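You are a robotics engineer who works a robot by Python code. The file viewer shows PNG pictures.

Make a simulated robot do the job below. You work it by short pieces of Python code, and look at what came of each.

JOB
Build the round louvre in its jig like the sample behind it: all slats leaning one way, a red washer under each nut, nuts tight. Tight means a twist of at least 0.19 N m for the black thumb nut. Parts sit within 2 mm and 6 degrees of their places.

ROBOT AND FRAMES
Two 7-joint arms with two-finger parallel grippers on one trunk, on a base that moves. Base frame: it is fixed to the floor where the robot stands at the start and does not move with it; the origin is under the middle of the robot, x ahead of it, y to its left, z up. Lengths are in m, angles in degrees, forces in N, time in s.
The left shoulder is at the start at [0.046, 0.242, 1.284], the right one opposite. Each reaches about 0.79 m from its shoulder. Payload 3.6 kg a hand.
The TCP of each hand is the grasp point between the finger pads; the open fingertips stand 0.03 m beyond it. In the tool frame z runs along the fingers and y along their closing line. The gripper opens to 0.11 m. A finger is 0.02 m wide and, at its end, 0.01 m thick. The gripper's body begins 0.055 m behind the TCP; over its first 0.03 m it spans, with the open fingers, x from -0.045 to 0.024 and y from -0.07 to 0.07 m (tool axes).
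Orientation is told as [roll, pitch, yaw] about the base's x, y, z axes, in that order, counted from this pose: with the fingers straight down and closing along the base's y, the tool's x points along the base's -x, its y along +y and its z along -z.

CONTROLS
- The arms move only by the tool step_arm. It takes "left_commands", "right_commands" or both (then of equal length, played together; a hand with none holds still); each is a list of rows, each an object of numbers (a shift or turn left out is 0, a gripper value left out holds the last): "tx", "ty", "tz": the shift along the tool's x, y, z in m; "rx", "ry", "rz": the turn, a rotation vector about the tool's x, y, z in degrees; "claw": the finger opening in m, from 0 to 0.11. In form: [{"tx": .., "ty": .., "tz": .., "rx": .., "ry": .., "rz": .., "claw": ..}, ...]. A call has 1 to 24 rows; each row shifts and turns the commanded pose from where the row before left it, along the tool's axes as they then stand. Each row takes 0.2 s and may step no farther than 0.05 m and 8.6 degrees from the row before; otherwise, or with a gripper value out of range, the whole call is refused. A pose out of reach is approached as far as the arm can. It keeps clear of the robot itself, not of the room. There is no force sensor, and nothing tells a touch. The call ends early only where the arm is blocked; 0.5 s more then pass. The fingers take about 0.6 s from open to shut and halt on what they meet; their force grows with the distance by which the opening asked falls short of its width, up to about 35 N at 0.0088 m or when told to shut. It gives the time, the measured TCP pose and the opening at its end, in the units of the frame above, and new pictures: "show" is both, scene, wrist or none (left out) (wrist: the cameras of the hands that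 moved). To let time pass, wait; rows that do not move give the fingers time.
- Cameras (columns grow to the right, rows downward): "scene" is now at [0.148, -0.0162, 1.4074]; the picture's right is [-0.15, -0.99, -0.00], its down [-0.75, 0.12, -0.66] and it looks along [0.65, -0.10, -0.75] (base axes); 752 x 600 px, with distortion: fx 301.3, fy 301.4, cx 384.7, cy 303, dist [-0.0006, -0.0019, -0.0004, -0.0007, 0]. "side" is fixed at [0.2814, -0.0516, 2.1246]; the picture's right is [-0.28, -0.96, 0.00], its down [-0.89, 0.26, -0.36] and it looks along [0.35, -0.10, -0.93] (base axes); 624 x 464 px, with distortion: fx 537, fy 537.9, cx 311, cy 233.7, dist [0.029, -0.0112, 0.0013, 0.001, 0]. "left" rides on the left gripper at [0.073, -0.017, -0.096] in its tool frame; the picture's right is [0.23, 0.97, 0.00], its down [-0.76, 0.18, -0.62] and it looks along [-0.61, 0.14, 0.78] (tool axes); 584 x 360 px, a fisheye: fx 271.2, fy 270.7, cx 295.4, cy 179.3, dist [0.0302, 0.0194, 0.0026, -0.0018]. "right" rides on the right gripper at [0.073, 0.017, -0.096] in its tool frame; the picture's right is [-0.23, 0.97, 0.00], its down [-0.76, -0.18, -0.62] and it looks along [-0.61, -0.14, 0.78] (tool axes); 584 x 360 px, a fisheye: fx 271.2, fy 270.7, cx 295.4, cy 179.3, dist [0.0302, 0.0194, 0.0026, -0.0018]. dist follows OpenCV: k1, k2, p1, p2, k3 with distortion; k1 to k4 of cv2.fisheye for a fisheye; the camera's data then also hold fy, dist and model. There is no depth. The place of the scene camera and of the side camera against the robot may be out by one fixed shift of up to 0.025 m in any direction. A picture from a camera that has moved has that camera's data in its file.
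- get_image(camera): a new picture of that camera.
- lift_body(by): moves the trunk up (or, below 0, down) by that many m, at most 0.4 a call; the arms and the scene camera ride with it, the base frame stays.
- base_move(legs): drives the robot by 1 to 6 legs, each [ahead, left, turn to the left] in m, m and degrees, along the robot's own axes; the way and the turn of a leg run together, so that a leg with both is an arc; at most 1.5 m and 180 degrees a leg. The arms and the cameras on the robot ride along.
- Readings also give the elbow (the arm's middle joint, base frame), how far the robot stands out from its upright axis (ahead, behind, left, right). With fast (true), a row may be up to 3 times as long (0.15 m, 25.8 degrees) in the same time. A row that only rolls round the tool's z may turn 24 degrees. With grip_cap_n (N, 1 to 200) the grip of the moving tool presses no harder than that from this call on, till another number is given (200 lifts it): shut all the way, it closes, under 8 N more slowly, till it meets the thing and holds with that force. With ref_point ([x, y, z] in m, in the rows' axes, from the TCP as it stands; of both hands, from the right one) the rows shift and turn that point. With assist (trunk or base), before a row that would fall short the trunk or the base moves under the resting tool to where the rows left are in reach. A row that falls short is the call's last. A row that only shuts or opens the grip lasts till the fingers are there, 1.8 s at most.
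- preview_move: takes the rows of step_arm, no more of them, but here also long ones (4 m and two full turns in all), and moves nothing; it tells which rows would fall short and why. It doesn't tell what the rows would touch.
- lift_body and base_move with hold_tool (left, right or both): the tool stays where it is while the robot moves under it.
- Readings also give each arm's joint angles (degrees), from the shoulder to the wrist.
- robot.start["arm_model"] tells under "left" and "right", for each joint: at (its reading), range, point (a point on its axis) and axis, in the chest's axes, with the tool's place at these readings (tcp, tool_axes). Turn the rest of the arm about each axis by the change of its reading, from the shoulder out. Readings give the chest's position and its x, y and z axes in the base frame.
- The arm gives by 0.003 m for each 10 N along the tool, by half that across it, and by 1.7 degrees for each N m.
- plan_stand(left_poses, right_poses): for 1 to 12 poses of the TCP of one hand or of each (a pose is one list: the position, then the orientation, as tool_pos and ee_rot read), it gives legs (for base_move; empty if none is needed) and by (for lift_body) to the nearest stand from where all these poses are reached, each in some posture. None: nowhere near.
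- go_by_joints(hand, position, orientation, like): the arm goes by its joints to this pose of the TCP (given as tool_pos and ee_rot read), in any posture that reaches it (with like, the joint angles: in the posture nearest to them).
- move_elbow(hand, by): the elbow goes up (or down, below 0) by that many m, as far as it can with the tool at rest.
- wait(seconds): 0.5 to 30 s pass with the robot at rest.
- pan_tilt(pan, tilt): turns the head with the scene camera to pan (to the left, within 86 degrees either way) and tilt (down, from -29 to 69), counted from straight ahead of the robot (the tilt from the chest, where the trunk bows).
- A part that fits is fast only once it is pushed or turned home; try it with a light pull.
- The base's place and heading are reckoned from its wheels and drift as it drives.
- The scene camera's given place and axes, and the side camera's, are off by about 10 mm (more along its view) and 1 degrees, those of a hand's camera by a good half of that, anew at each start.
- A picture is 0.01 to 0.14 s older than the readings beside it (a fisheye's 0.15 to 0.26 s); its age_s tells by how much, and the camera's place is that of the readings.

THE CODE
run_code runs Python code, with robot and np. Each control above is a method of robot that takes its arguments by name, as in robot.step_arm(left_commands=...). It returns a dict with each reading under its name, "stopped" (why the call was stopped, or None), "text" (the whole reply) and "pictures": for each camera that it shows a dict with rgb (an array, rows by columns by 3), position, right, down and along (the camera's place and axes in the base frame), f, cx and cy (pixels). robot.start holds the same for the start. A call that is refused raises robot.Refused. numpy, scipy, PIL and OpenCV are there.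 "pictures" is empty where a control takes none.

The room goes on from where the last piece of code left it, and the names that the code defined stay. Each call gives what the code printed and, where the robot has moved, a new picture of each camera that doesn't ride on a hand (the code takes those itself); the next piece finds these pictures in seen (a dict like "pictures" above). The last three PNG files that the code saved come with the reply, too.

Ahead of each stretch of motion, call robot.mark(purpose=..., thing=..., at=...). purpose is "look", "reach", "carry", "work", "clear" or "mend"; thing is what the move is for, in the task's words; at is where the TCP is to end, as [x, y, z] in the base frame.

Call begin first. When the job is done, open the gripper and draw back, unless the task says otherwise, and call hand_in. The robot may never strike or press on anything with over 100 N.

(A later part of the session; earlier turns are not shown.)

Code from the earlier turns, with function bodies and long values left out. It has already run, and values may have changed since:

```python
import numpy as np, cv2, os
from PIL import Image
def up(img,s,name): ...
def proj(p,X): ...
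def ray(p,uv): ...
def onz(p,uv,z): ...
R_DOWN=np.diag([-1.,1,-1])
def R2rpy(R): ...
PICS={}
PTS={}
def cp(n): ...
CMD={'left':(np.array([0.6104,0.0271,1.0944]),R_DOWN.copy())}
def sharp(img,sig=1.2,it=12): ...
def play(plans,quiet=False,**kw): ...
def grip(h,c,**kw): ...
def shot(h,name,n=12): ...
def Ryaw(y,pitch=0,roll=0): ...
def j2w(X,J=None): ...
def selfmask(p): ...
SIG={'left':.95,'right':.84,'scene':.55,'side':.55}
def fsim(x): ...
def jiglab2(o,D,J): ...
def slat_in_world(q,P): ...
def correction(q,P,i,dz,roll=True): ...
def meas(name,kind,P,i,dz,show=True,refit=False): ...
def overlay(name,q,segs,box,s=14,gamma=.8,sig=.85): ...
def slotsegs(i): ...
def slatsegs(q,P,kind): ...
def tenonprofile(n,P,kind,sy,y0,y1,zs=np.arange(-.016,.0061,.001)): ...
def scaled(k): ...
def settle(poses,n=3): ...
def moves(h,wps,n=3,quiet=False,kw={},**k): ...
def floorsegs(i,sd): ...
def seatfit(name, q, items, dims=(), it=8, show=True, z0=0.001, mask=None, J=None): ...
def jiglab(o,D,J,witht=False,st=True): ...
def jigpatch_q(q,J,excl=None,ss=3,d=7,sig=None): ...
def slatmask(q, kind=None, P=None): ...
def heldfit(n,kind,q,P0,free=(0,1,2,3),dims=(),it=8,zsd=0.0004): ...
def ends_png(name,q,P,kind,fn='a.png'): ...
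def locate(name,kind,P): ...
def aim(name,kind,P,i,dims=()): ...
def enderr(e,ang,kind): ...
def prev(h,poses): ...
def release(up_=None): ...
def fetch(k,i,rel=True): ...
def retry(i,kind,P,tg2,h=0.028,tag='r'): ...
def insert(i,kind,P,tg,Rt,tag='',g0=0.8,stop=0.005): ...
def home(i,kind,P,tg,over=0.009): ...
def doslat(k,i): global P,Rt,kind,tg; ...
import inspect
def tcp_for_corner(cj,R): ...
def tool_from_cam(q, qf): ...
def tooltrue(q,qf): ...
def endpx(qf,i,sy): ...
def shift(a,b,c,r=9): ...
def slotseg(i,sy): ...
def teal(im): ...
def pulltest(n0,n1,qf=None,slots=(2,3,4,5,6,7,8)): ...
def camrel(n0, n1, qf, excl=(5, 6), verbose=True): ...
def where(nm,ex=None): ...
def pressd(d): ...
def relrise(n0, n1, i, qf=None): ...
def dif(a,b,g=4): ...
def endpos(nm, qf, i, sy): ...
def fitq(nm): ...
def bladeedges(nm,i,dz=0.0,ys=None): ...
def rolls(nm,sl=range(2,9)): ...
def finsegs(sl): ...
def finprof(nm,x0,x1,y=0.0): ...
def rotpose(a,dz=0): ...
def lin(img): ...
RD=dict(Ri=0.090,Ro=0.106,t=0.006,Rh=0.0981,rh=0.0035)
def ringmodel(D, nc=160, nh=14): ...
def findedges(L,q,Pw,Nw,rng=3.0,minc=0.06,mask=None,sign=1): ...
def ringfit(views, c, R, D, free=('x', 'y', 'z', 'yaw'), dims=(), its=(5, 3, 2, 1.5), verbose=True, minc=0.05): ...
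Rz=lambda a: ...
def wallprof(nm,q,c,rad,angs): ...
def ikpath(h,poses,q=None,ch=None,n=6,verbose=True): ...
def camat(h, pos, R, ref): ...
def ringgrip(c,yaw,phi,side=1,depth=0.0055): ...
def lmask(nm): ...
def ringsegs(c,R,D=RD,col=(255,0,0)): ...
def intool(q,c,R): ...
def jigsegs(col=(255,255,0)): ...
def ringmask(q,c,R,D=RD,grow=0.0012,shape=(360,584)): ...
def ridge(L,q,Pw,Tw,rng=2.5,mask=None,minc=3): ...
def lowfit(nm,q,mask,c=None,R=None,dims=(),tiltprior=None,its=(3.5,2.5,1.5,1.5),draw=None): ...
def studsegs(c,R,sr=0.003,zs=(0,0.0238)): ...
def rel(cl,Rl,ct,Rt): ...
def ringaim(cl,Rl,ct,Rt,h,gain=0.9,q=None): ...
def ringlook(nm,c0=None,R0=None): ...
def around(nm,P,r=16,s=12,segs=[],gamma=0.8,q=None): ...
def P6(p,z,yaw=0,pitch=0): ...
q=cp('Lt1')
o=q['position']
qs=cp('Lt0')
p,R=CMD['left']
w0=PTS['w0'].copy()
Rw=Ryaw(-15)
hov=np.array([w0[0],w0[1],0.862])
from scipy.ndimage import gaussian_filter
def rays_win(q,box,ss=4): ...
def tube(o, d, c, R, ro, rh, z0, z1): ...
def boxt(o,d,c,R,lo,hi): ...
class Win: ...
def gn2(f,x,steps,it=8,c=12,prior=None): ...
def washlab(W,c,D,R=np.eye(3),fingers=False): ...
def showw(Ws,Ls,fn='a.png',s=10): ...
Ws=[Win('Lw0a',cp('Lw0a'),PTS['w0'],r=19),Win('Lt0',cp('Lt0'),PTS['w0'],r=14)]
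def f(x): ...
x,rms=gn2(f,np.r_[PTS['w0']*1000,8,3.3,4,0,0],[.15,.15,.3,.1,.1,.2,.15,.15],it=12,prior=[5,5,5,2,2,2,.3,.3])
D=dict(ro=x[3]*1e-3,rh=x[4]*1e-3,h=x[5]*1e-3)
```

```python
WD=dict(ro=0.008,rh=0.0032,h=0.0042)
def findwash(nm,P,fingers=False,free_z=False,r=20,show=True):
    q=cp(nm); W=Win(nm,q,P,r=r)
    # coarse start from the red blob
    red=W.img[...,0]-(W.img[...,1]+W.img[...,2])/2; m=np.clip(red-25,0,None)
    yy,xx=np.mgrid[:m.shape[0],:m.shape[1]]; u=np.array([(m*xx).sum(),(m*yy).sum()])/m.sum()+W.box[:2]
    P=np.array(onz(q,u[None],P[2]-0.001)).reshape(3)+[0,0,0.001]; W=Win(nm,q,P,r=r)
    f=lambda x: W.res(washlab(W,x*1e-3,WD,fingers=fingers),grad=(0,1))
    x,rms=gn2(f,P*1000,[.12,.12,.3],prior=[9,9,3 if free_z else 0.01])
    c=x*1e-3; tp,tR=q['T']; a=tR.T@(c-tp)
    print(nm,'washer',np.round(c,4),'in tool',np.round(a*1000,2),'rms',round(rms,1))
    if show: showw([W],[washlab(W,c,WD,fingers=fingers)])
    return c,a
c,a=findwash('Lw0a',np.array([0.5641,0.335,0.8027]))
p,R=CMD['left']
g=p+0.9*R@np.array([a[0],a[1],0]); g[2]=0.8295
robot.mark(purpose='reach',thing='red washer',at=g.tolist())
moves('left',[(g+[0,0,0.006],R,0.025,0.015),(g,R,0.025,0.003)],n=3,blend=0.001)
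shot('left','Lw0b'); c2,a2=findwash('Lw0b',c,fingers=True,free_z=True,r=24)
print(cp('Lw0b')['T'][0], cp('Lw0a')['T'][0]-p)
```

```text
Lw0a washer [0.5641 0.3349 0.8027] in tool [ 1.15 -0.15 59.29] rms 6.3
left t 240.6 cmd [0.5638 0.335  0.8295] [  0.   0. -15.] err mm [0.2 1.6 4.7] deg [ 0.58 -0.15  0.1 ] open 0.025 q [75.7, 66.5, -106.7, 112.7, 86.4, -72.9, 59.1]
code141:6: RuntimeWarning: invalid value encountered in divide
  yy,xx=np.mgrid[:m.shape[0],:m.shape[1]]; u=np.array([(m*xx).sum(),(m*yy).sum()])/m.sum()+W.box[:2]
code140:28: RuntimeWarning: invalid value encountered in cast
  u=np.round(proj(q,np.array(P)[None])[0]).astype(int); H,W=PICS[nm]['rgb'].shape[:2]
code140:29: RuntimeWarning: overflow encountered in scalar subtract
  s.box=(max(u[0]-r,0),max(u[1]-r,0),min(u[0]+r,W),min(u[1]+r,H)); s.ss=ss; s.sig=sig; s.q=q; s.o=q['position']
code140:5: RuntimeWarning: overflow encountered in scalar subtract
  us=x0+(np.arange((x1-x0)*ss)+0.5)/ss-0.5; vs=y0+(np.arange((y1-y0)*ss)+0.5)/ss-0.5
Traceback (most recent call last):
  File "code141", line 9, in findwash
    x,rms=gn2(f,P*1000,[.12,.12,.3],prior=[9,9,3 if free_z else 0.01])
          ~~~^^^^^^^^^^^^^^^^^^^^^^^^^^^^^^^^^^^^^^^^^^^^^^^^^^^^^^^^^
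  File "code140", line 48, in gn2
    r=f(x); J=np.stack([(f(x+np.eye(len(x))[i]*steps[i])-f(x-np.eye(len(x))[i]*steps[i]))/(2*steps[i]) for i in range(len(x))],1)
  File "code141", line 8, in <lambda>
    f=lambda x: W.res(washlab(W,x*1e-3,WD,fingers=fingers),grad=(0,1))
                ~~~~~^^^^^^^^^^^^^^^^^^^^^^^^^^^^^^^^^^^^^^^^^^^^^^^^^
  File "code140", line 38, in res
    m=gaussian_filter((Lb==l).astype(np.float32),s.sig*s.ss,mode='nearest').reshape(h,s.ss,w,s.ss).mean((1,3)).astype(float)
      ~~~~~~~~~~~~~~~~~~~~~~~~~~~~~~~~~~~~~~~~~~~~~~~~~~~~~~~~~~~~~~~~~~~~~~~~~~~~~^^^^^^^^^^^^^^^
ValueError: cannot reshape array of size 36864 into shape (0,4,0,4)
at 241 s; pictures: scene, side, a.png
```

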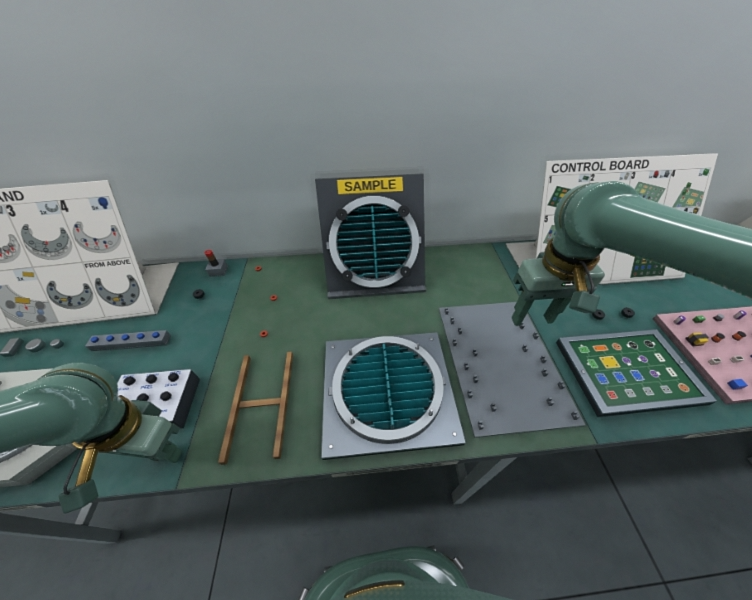

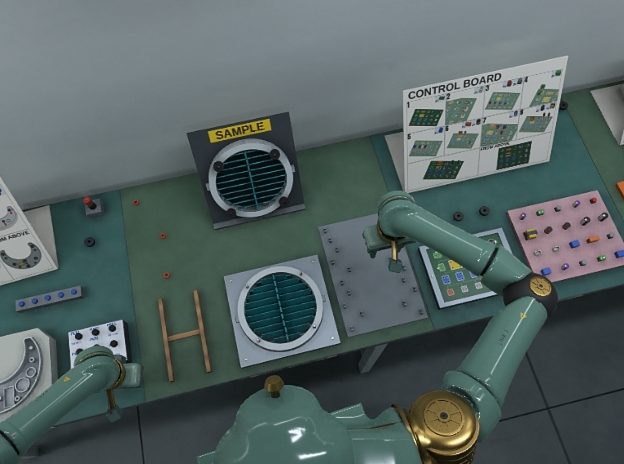

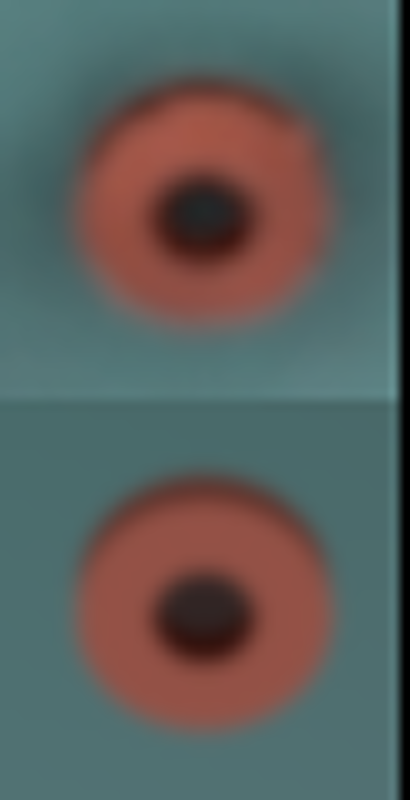

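```python
up(sharp(PICS['Lw0b']['rgb'],1.2),2,'a.png')
Image.fromarray(overlay('Lw0b',cp('Lw0b'),[],(240,100,370,200),s=9,gamma=0.6)).save('b.png')
print(cp('Lw0b')['T'][0], R2rpy(cp('Lw0b')['T'][1]))
```

```text
[0.5641 0.3361 0.8336] [  0.5405   0.0454 -14.9282]
at 241 s; pictures: a.png, b.png
```

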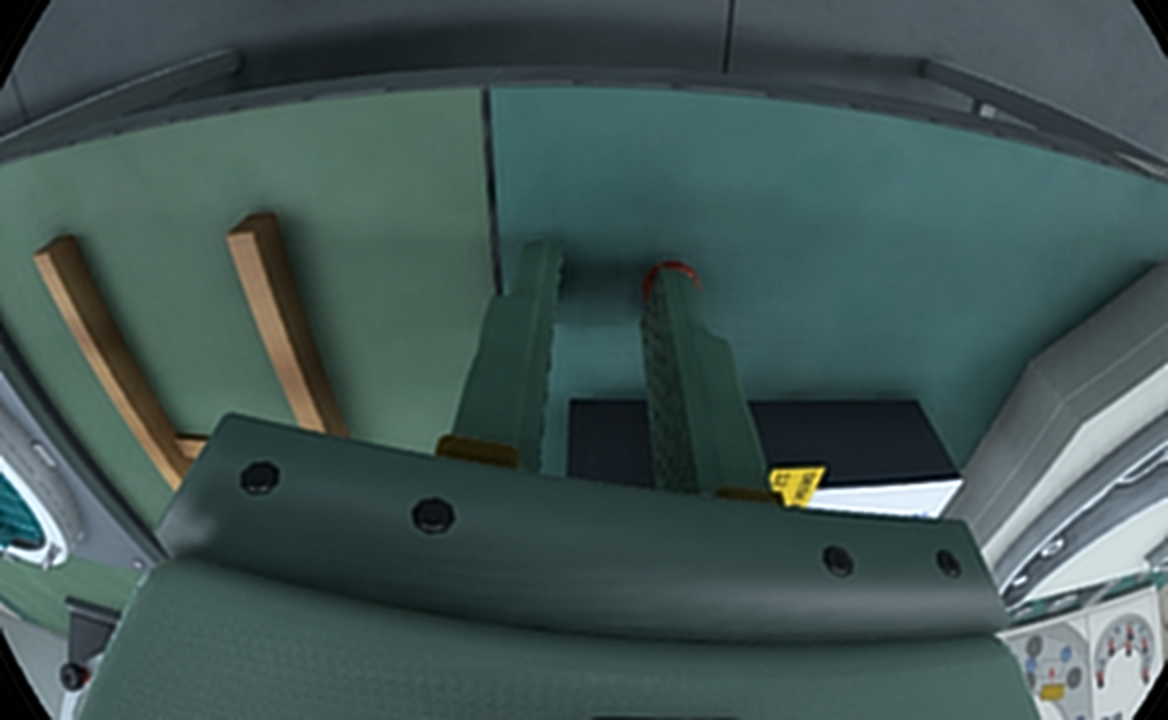

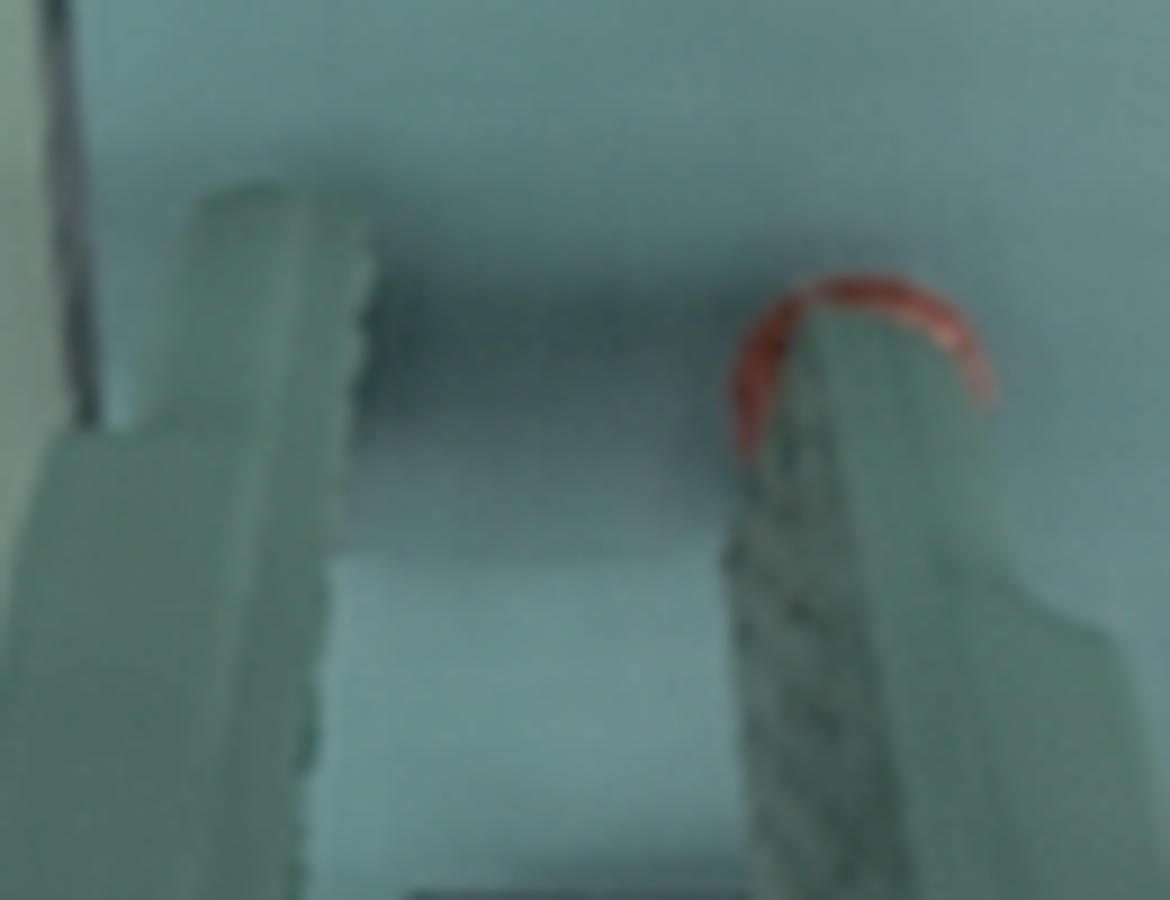

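```python
p,R=CMD['left']
h2=p+R@np.array([0.0005,0.0175,0]); h2[2]=0.843
robot.mark(purpose='mend',thing='red washer that lay off its seen place',at=[h2[0],h2[1],0.830])
moves('left',[(np.array([p[0],p[1],0.843]),R,0.028,0.008),(h2,R,0.028,0.01)],n=3,blend=0.004)
shot('left','Lw0c'); 
c,a=findwash('Lw0c',np.array([h2[0],h2[1],0.8027]),fingers=True,r=24)
up(sharp(PICS['Lw0c']['rgb'],1.2),2,'b.png')
```

```text
left t 242.1 cmd [0.5679 0.352  0.843 ] [  0.   0. -15.] err mm [-0.8  0.1  0.7] deg [0.03 0.1  0.1 ] open 0.0278 q [76.5, 69.1, -105.7, 112.1, 88.9, -72.9, 54.8]
Lw0c washer [0.5671 0.3552 0.8027] in tool [ 0.54  2.28 40.44] rms 9.3
at 242 s; pictures: scene, side, a.png, b.png
```

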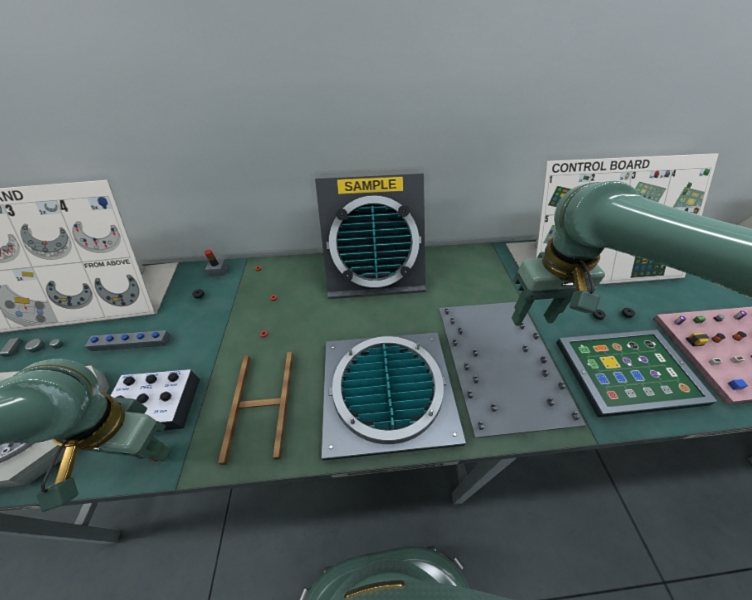

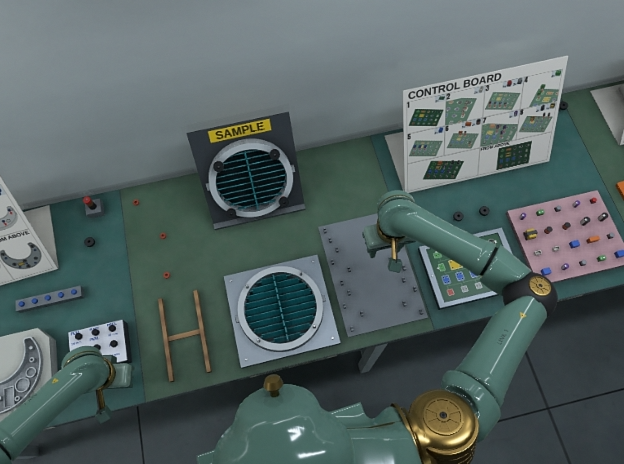

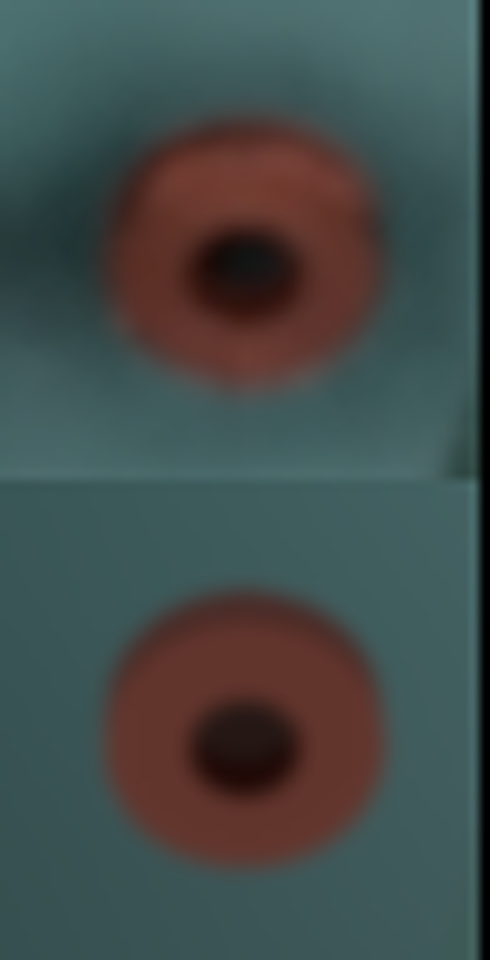

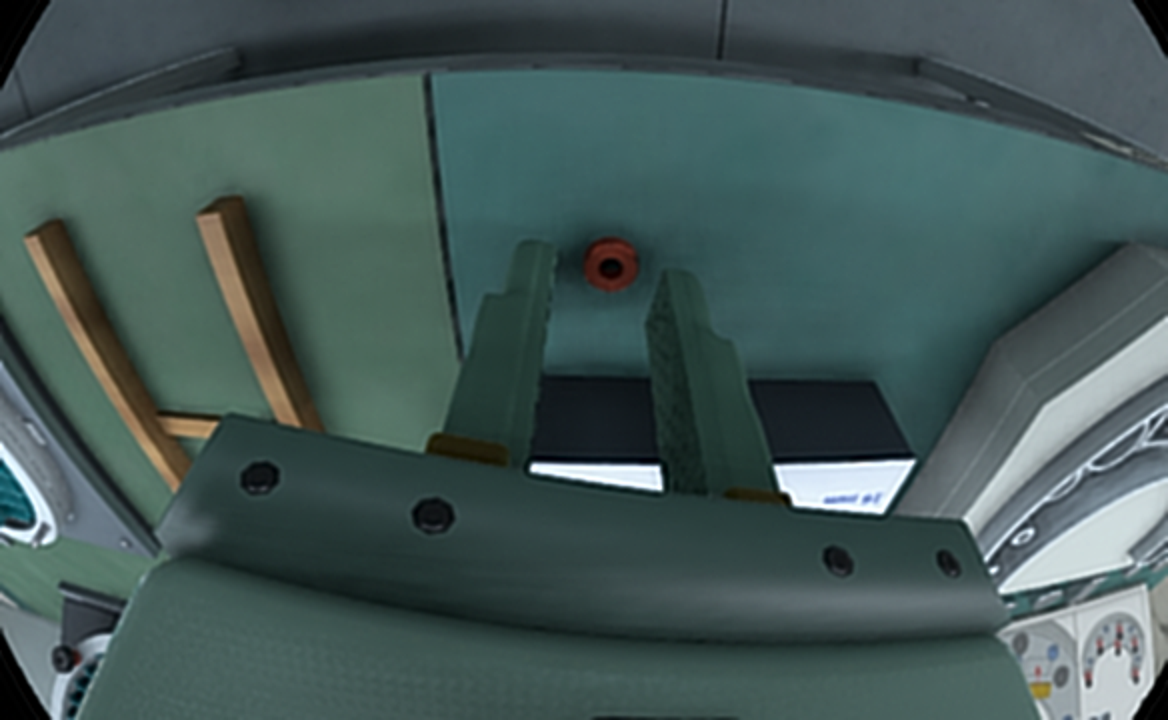

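```python
ZW=0.8302
def takewash(tag,c,a,zw=None):
    p,R=CMD['left']
    g=p+0.9*R@np.array([a[0],a[1],0]); g[2]=p[2]-(a[2]-0.0275) if zw is None else zw
    robot.mark(purpose='reach',thing='red washer',at=g.tolist())
    moves('left',[(g+[0,0,0.004],R,0.026,0.012),(g,R,0.026,0.003)],n=2,blend=0.001)
    shot('left',tag+'d'); c2,a2=findwash(tag+'d',c,fingers=True,r=24)
    if abs(a2[0])<0.003 and abs(a2[1])<0.004:
        grip('left',0.0); return True
    return False
ok=takewash('Lw0',c,a,ZW)
if ok:
    p,R=CMD['left']
    shot('left','Lw0e'); c2,a2=findwash('Lw0e',c,fingers=True,r=24)
    up(sharp(PICS['Lw0e']['rgb'],1.2),2,'b.png')
```

```text
left t 243.2 cmd [0.5679 0.3541 0.8302] [  0.   0. -15.] err mm [0.4 0.2 0.8] deg [0.03 0.1  0.1 ] open 0.0261 q [75.0, 68.2, -105.9, 110.3, 87.6, -71.0, 53.9]
Lw0d washer [0.5682 0.3547 0.8027] in tool [ 0.42  0.57 27.84] rms 12.0
left t 243.8 cmd [0.5679 0.3541 0.8302] [  0.   0. -15.] err mm [0.8 0.4 0.6] deg [0.05 0.19 0.1 ] open 0.0146 q [75.0, 68.2, -105.9, 110.2, 87.6, -71.1, 53.9]
Lw0e washer [0.5631 0.3558 0.8027] in tool [ 5.91  0.09 27.67] rms 7.8
at 244 s; pictures: scene, side, a.png, b.png
```

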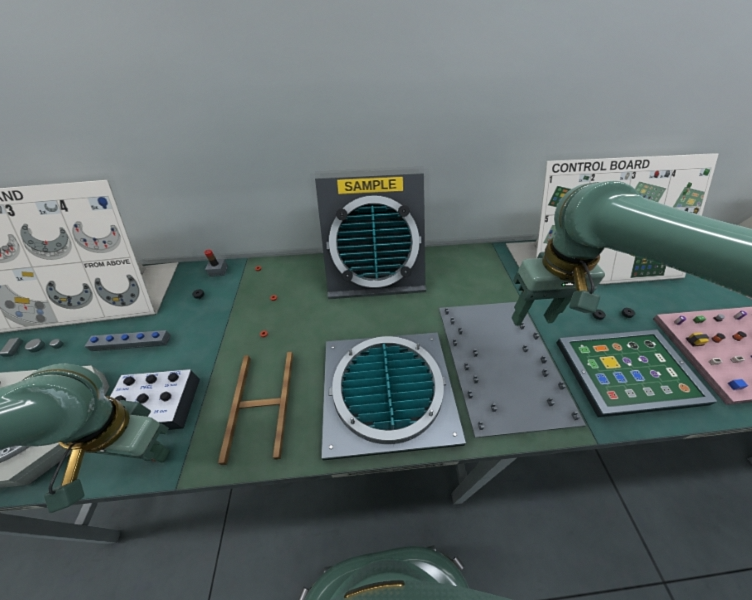

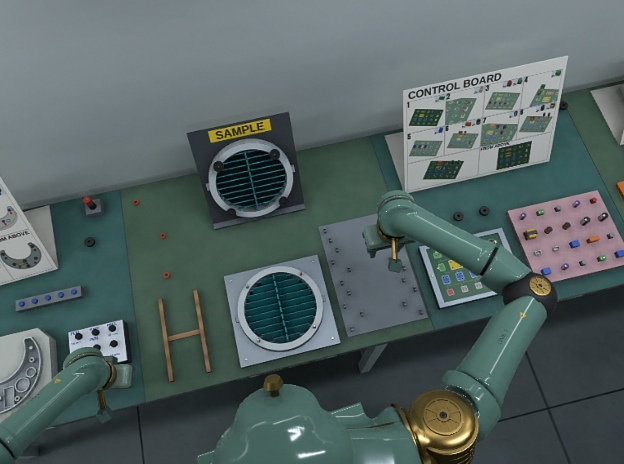

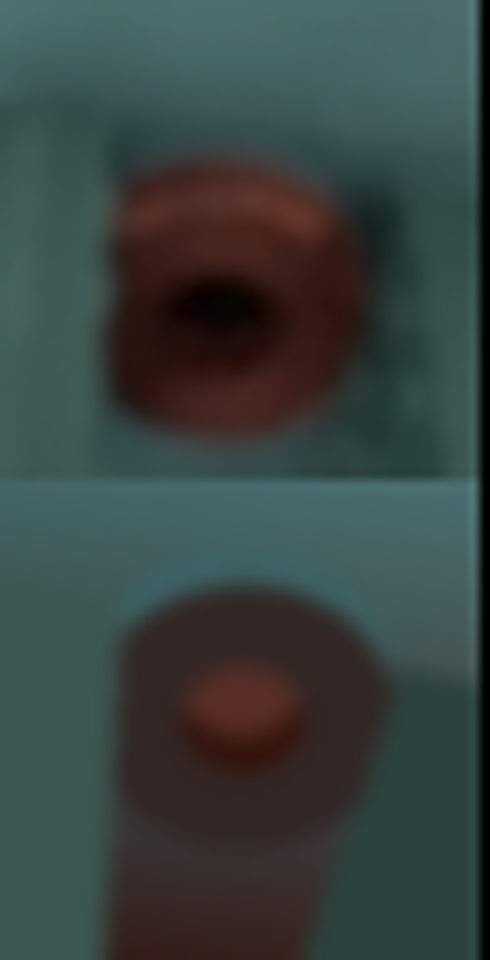

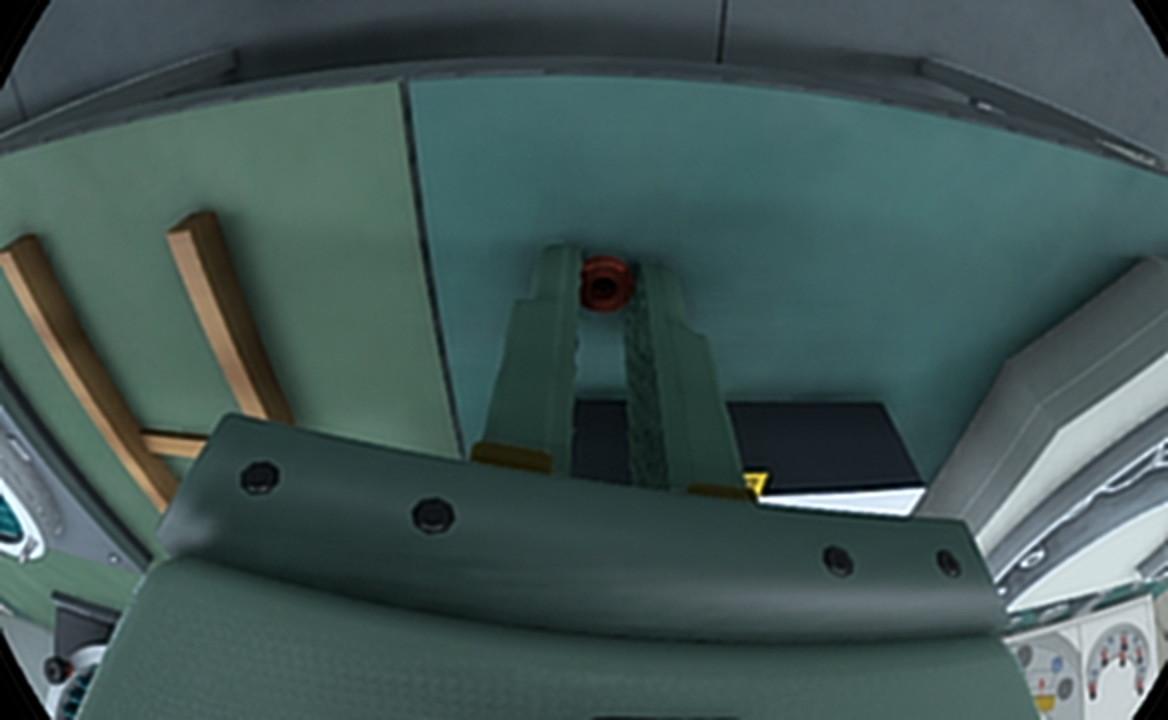

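```python
def feat(img):
    a=np.asarray(img,float); s=a.sum(2)+15
    return np.stack([400*(a[...,0]-(a[...,1]+a[...,2])/2)/s+100,60*np.log(s/40),200*(a[...,1]-a[...,2])/s+100],2)
def findwash(nm,P,fingers=False,free_z=False,r=20,show=True,q=None):
    q=q or cp(nm); W=Win(nm,q,P,r=r+6); F=feat(W.img)[...,0]; m=(F>120).astype(float)
    if m.sum()<30: print(nm,'NO WASHER SEEN'); return None,None
    yy,xx=np.mgrid[:m.shape[0],:m.shape[1]]; u=np.array([(m*xx).sum(),(m*yy).sum()])/m.sum()+W.box[:2]
    P=np.array(onz(q,u[None],P[2]-0.002)).reshape(3)+[0,0,0.002]; W=Win(nm,q,P,r=r); W.img=feat(W.img)
    f=lambda x: W.res(washlab(W,x*1e-3,WD,fingers=fingers),grad=(0,1))
    x,rms=gn2(f,P*1000,[.12,.12,.3],prior=[9,9,3 if free_z else 0.01],c=20)
    c=x*1e-3; tp,tR=q['T']; a=tR.T@(c-tp)
    print(nm,'washer',np.round(c,4),'in tool',np.round(a*1000,2),'rms',round(rms,1))
    if show: showw([W],[washlab(W,c,WD,fingers=fingers)])
    return c,a
c2,aw=findwash('Lw0e',c,fingers=True,r=22,show=False); findwash('Lw0d',c,fingers=True,r=22,show=False)
STUD={'FL':(1,1),'FR':(1,-1),'NL':(-1,1),'NR':(-1,-1)}
TOPC=j2w(np.array([-0.0003,-0.0008,0.008])); TOPR=Rz(-3.3)
def studw(k,c=None,R=None,z=0.016):
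    c=TOPC if c is None else c; R=TOPR if R is None else R
    return c+R@np.array([STUD[k][0]*0.0693,STUD[k][1]*0.0693,z])
p,R=CMD['left']
Rp=Ryaw(-15)
tg=studw('NL')+[0,0,0.003+0.0042]-Rp@aw
robot.mark(purpose='carry',thing='red washer',at=(tg-[0,0,0.019]).tolist())
moves('left',[(p+[-0.003,-0.004,0.055],R,0.0,0.02),(tg+[0,0.01,0.012],Rp,0.0),(tg,Rp,0.0,0.01)],n=4,vmax=0.045,blend=0.02)
shot('left','Lw0f'); up(sharp(PICS['Lw0f']['rgb'],1.2),2,'b.png')
tp,tR=cp('Lw0f')['T']; cw,aw2=findwash('Lw0f',tp+tR@aw,fingers=True,r=22)
```

```text
Lw0e washer [0.5675 0.3546 0.8027] in tool [ 1.39 -0.04 27.65] rms 9.1
Lw0d washer [0.5683 0.3548 0.8027] in tool [ 0.3   0.69 27.84] rms 11.7
left t 247.5 cmd [0.5648 0.0141 0.8799] [  0.   0. -15.] err mm [-0.  -0.1  0.7] deg [0.05 0.19 0.1 ] open 0.0146 q [81.7, 14.5, -104.6, 104.1, 98.6, -91.2, 105.8]
Lw0f washer [0.5634 0.014  0.8528] in tool [ 1.56 -0.4  27.66] rms 14.5
at 248 s; pictures: scene, side, b.png, a.png
```

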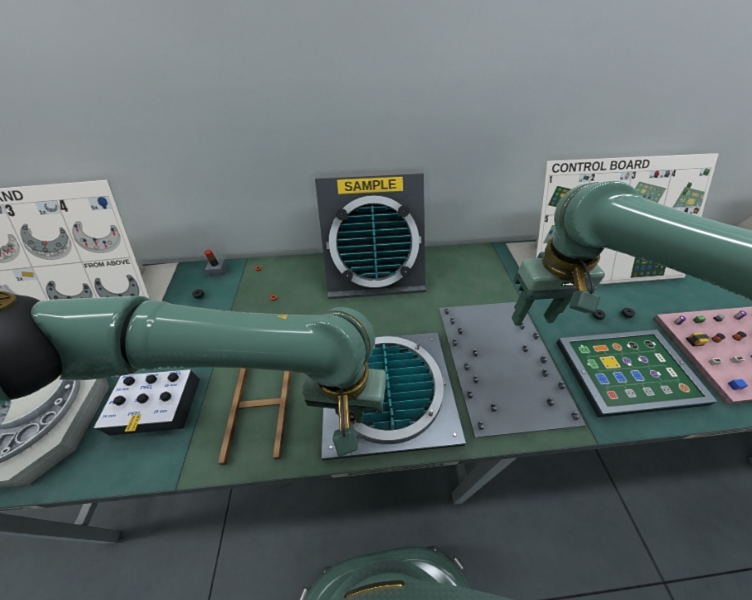

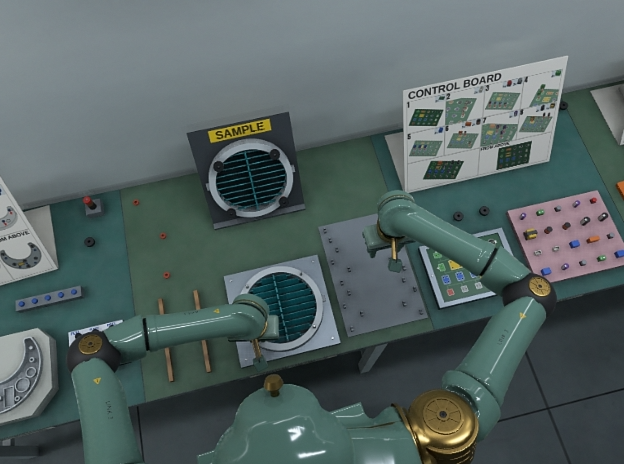

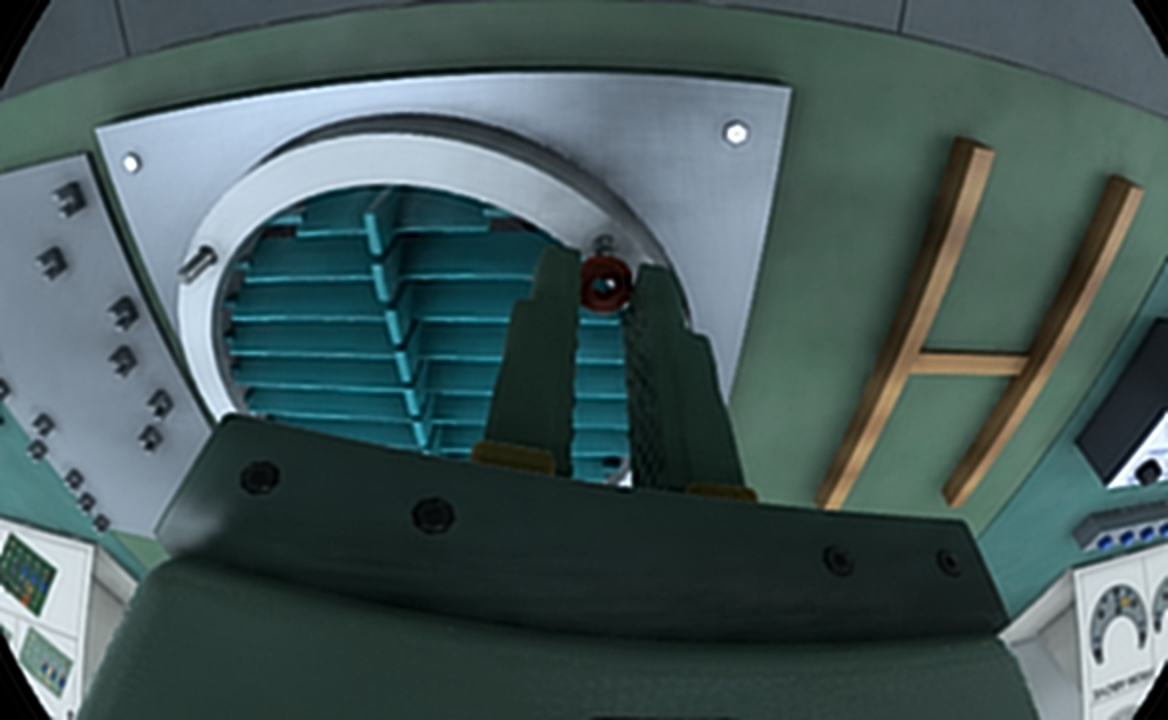

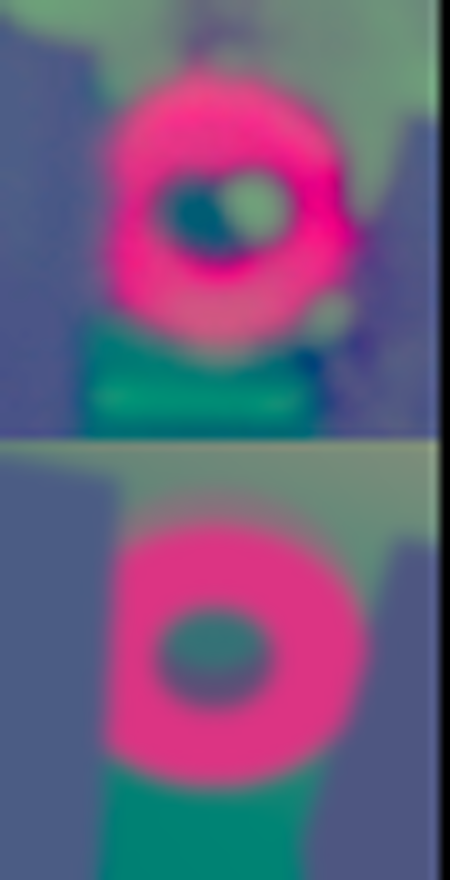

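```python
def heldwash(nm,a0,q=None):
    q=q or cp(nm); tp,tR=q['T']; P=tp+tR@a0; Rw_=tR@R_DOWN.T if 'RWT' not in globals() else tR@RWT
    W=Win(nm,q,P,r=22); a=W.img; s=a.sum(2)+10
    red=np.clip((a[...,0]-(a[...,1]+a[...,2])/2)/s,0,None); 
    raw=np.clip(a[...,0]-np.maximum(a[...,1],a[...,2]),0,None)
    W.img=np.repeat((100*np.clip(raw/(0.45*np.percentile(raw[raw>4],50))*0.5,0,1))[...,None],3,2)
    def lab(x):
        c=tp+tR@np.array([x[0]*1e-3,x[1]*1e-3,a0[2]])
        L=washlab(W,c,dict(ro=(8+x[2])*1e-3,rh=(3.2-x[2])*1e-3,h=WD['h']),R=Rw_,fingers=True); return ((L>=1)&(L<=3)).astype(int)
    W.sig=0.7
    x,rms=gn2(lambda x: W.res(lab(x),grad=()),np.r_[a0[:2]*1000,0],[.1,.1,.1],prior=[5,0.5,0.5],c=25)
    print(nm,'washer in tool',np.round(x,2),'rms',round(rms,1))
    return np.array([x[0]*1e-3,x[1]*1e-3,a0[2]]),W,lab(x)
def circ(c,r,R=np.eye(3),col=(255,255,0),n=40):
    a=np.linspace(0,2*np.pi,n); return (c+np.c_[r*np.cos(a),r*np.sin(a),0*a]@R.T,col)
def topfit(nm,q=None,c=None,R=None,its=(5,3,2,1.5),extra=None):
    q=q or cp(nm); c=TOPC if c is None else c; R=TOPR if R is None else R
    m=selfmask(PICS[nm]).copy()
    for k in STUD:
        u=proj(q,np.array([studw(k,c,R,z) for z in (0,0.016)]))
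        if np.abs(u).max()<2000: m|=cv2.line(np.zeros(m.shape,np.uint8),tuple(int(v) for v in u[0]),tuple(int(v) for v in u[1]),1,17)>0
    if extra is not None: m|=extra
    return ringfit([(PICS[nm]['rgb'],q,m)],c,R,RD,free=('x','y','z'),its=its,minc=0.025)[:2]
aE,_,_=heldwash('Lw0e',aw); aF,W,L=heldwash('Lw0f',aw); showw([W],[L],'b.png',8)
q=cp('Lw0f'); ct,Rt=topfit('Lw0f'); tp,tR=q['T']; cw=tp+tR@aF
print('stud-washer',(studw('NL',ct,Rt)-cw)*1000)
segs=ringsegs(ct,Rt)[:2]+[circ(cw,0.008),circ(cw,0.0032),circ(cw-[0,0,0.0042],0.008)]
for k in STUD: segs+=[circ(studw(k,ct,Rt,0),0.0035,col=(255,0,255)),circ(studw(k,ct,Rt,0.014),0.003,col=(255,0,255))]
Image.fromarray(np.hstack([overlay('Lw0f',q,segs,(275,105,330,165),s=13,gamma=0.6),overlay('Lw0f',q,segs,(75,105,130,165),s=13,gamma=0.8)])).save('a.png')
```

```text
Lw0e washer in tool [ 0.93  0.2  -0.47] rms 13.6
Lw0f washer in tool [ 0.89  0.13 -1.12] rms 10.9
n [96] holes [[0, 0, 0, 0]] med 0.11 c [ 0.6287 -0.0584  0.8294] rpy [ 0.   0.  -3.3] {}
stud-washer [-0.6076  0.4081 -7.374 ]
at 248 s; pictures: b.png, a.png
```

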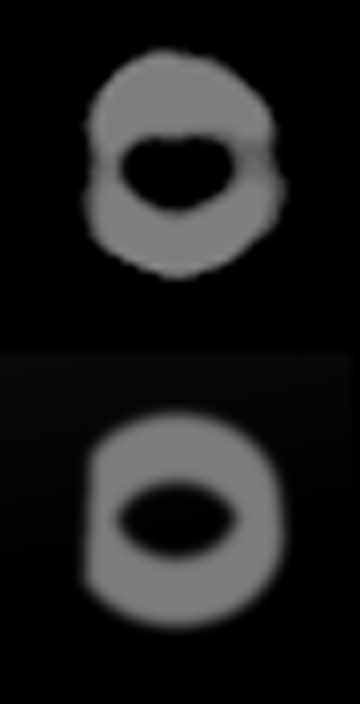

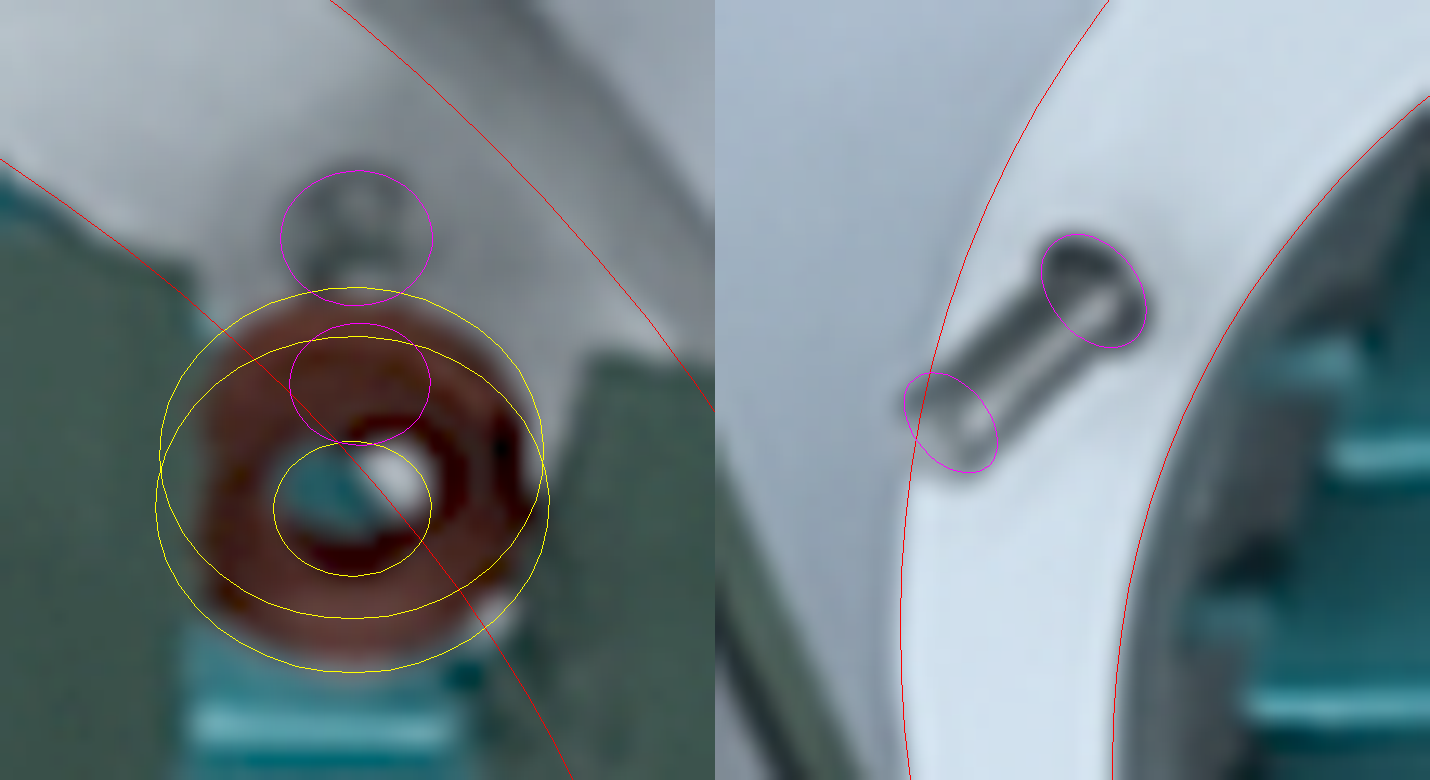

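```python
def onstud(tag,k,d,aF):
    # d: stud tip minus washer top centre, world
    p,R=CMD['left']
    p1=p+np.array([0.8*d[0],0.8*d[1],0]); ztip=p[2]+d[2]+WD['h']   # cmd z at which the washer's underside is level with the tip
    robot.mark(purpose='carry',thing='red washer',at=[p1[0],p1[1],ztip-0.016])
    rows=[(np.array([p1[0],p1[1],z]),R,0.0) for z in (ztip+0.0015,ztip+0.0008,ztip-0.001,ztip-0.0025,ztip-0.004)]
    play({'left':rows+[rows[-1]]*3})
    shot('left',tag+'g'); q=cp(tag+'g'); tp,tR=q['T']
    a,W,L=heldwash(tag+'g',aF); cw=tp+tR@a
    c_,R_=topfit(tag+'g'); dd=studw(k,c_,R_)-cw; print('stud-washer',np.round(dd*1000,2))
    Image.fromarray(overlay(tag+'g',q,[],(265,100,345,180),s=9,gamma=0.6)).save('a.png')
    return dd,ztip
dd,ztip=onstud('Lw0','NL',studw('NL',ct,Rt)-cw,aF)
```

```text
left t 249.2 cmd [0.5643 0.0145 0.8727] [  0.   0. -15.] err mm [-1.4  0.4  0.1] deg [0.05 0.19 0.1 ] open 0.0146 q [80.7, 14.5, -105.0, 103.6, 97.4, -90.6, 105.5]
Lw0g washer in tool [ 0.75 -0.23 -0.64] rms 16.2
n [90] holes [[0, 0, 0, 0]] med 0.131 c [ 0.6278 -0.058   0.8292] rpy [ 0.   0.  -3.3] {}
stud-washer [ 0.43 -0.08  0.41]
at 249 s; pictures: scene, side, a.png
```

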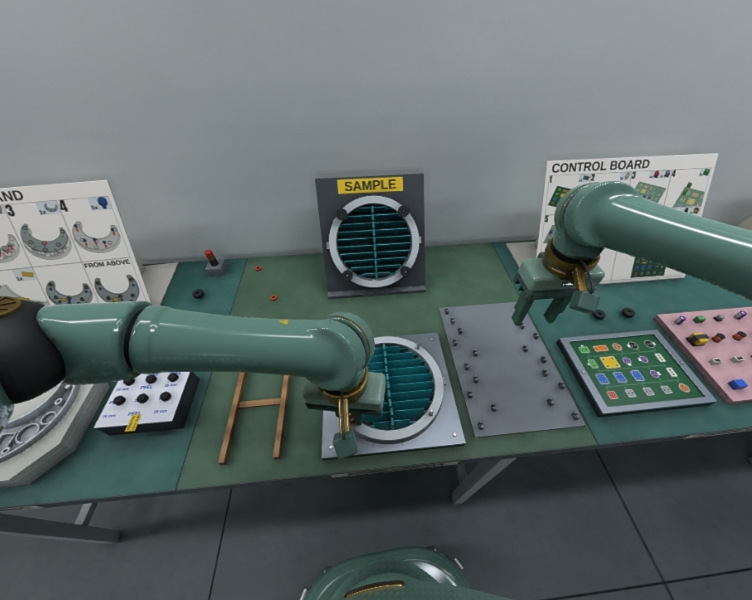

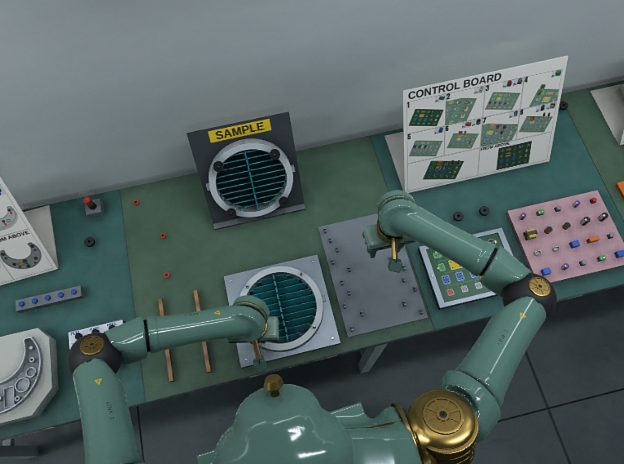

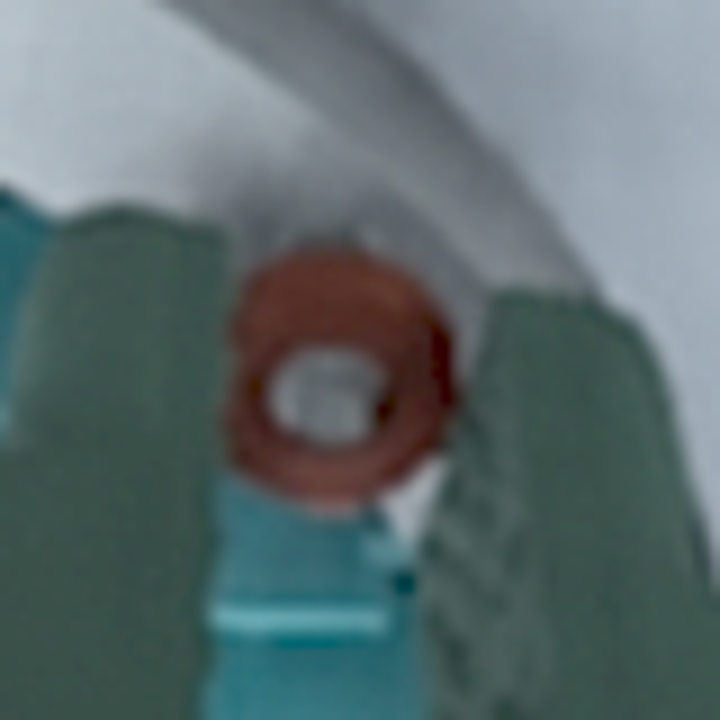

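```python
def washdown(tag,dd):
    p,R=CMD['left']
    pe=p+[0.3*dd[0],0.3*dd[1],-(0.016-WD['h']-dd[2])-0.0006]
    robot.mark(purpose='carry',thing='red washer',at=pe.tolist())
    moves('left',[(pe,R,0.0)],n=1,vmax=0.004,quiet=True)
    robot.mark(purpose='clear',thing='red washer',at=(pe+[0,0,0.035]).tolist())
    grip('left',0.028)
    shot('left',tag+'h'); q=cp(tag+'h'); c_,R_=topfit(tag+'h')
    return c_,R_
c_,R_=washdown('Lw0',dd)
cw,a=findwash('Lw0h',studw('NL',c_,R_,0.0042),fingers=True,free_z=True,r=22,show=False); print((cw-studw('NL',c_,R_,0))*1000)
q=cp('Lw0h'); s_=studw('NL',c_,R_,0)
Image.fromarray(overlay('Lw0h',q,[circ(s_,0.008),circ(s_+[0,0,0.0042],0.008,col=(255,0,255))],(265,100,345,180),s=9,gamma=0.6)).save('a.png')
```

```text
left t 250.9 cmd [0.5645 0.0144 0.8608] [  0.   0. -15.] err mm [-0.4 -0.6  0.3] deg [0.03 0.1  0.1 ] open 0.0284 q [79.4, 14.2, -105.4, 102.4, 95.7, -89.8, 104.7]
n [85] holes [[0, 0, 0, 0]] med 0.166 c [ 0.6286 -0.0579  0.8287] rpy [ 0.   0.  -3.3] {}
Lw0h washer [0.5624 0.0149 0.8354] in tool [ 1.29 -0.23 25.48] rms 17.9
[-0.9666 -0.3781  6.7621]
at 251 s; pictures: scene, side, a.png
```

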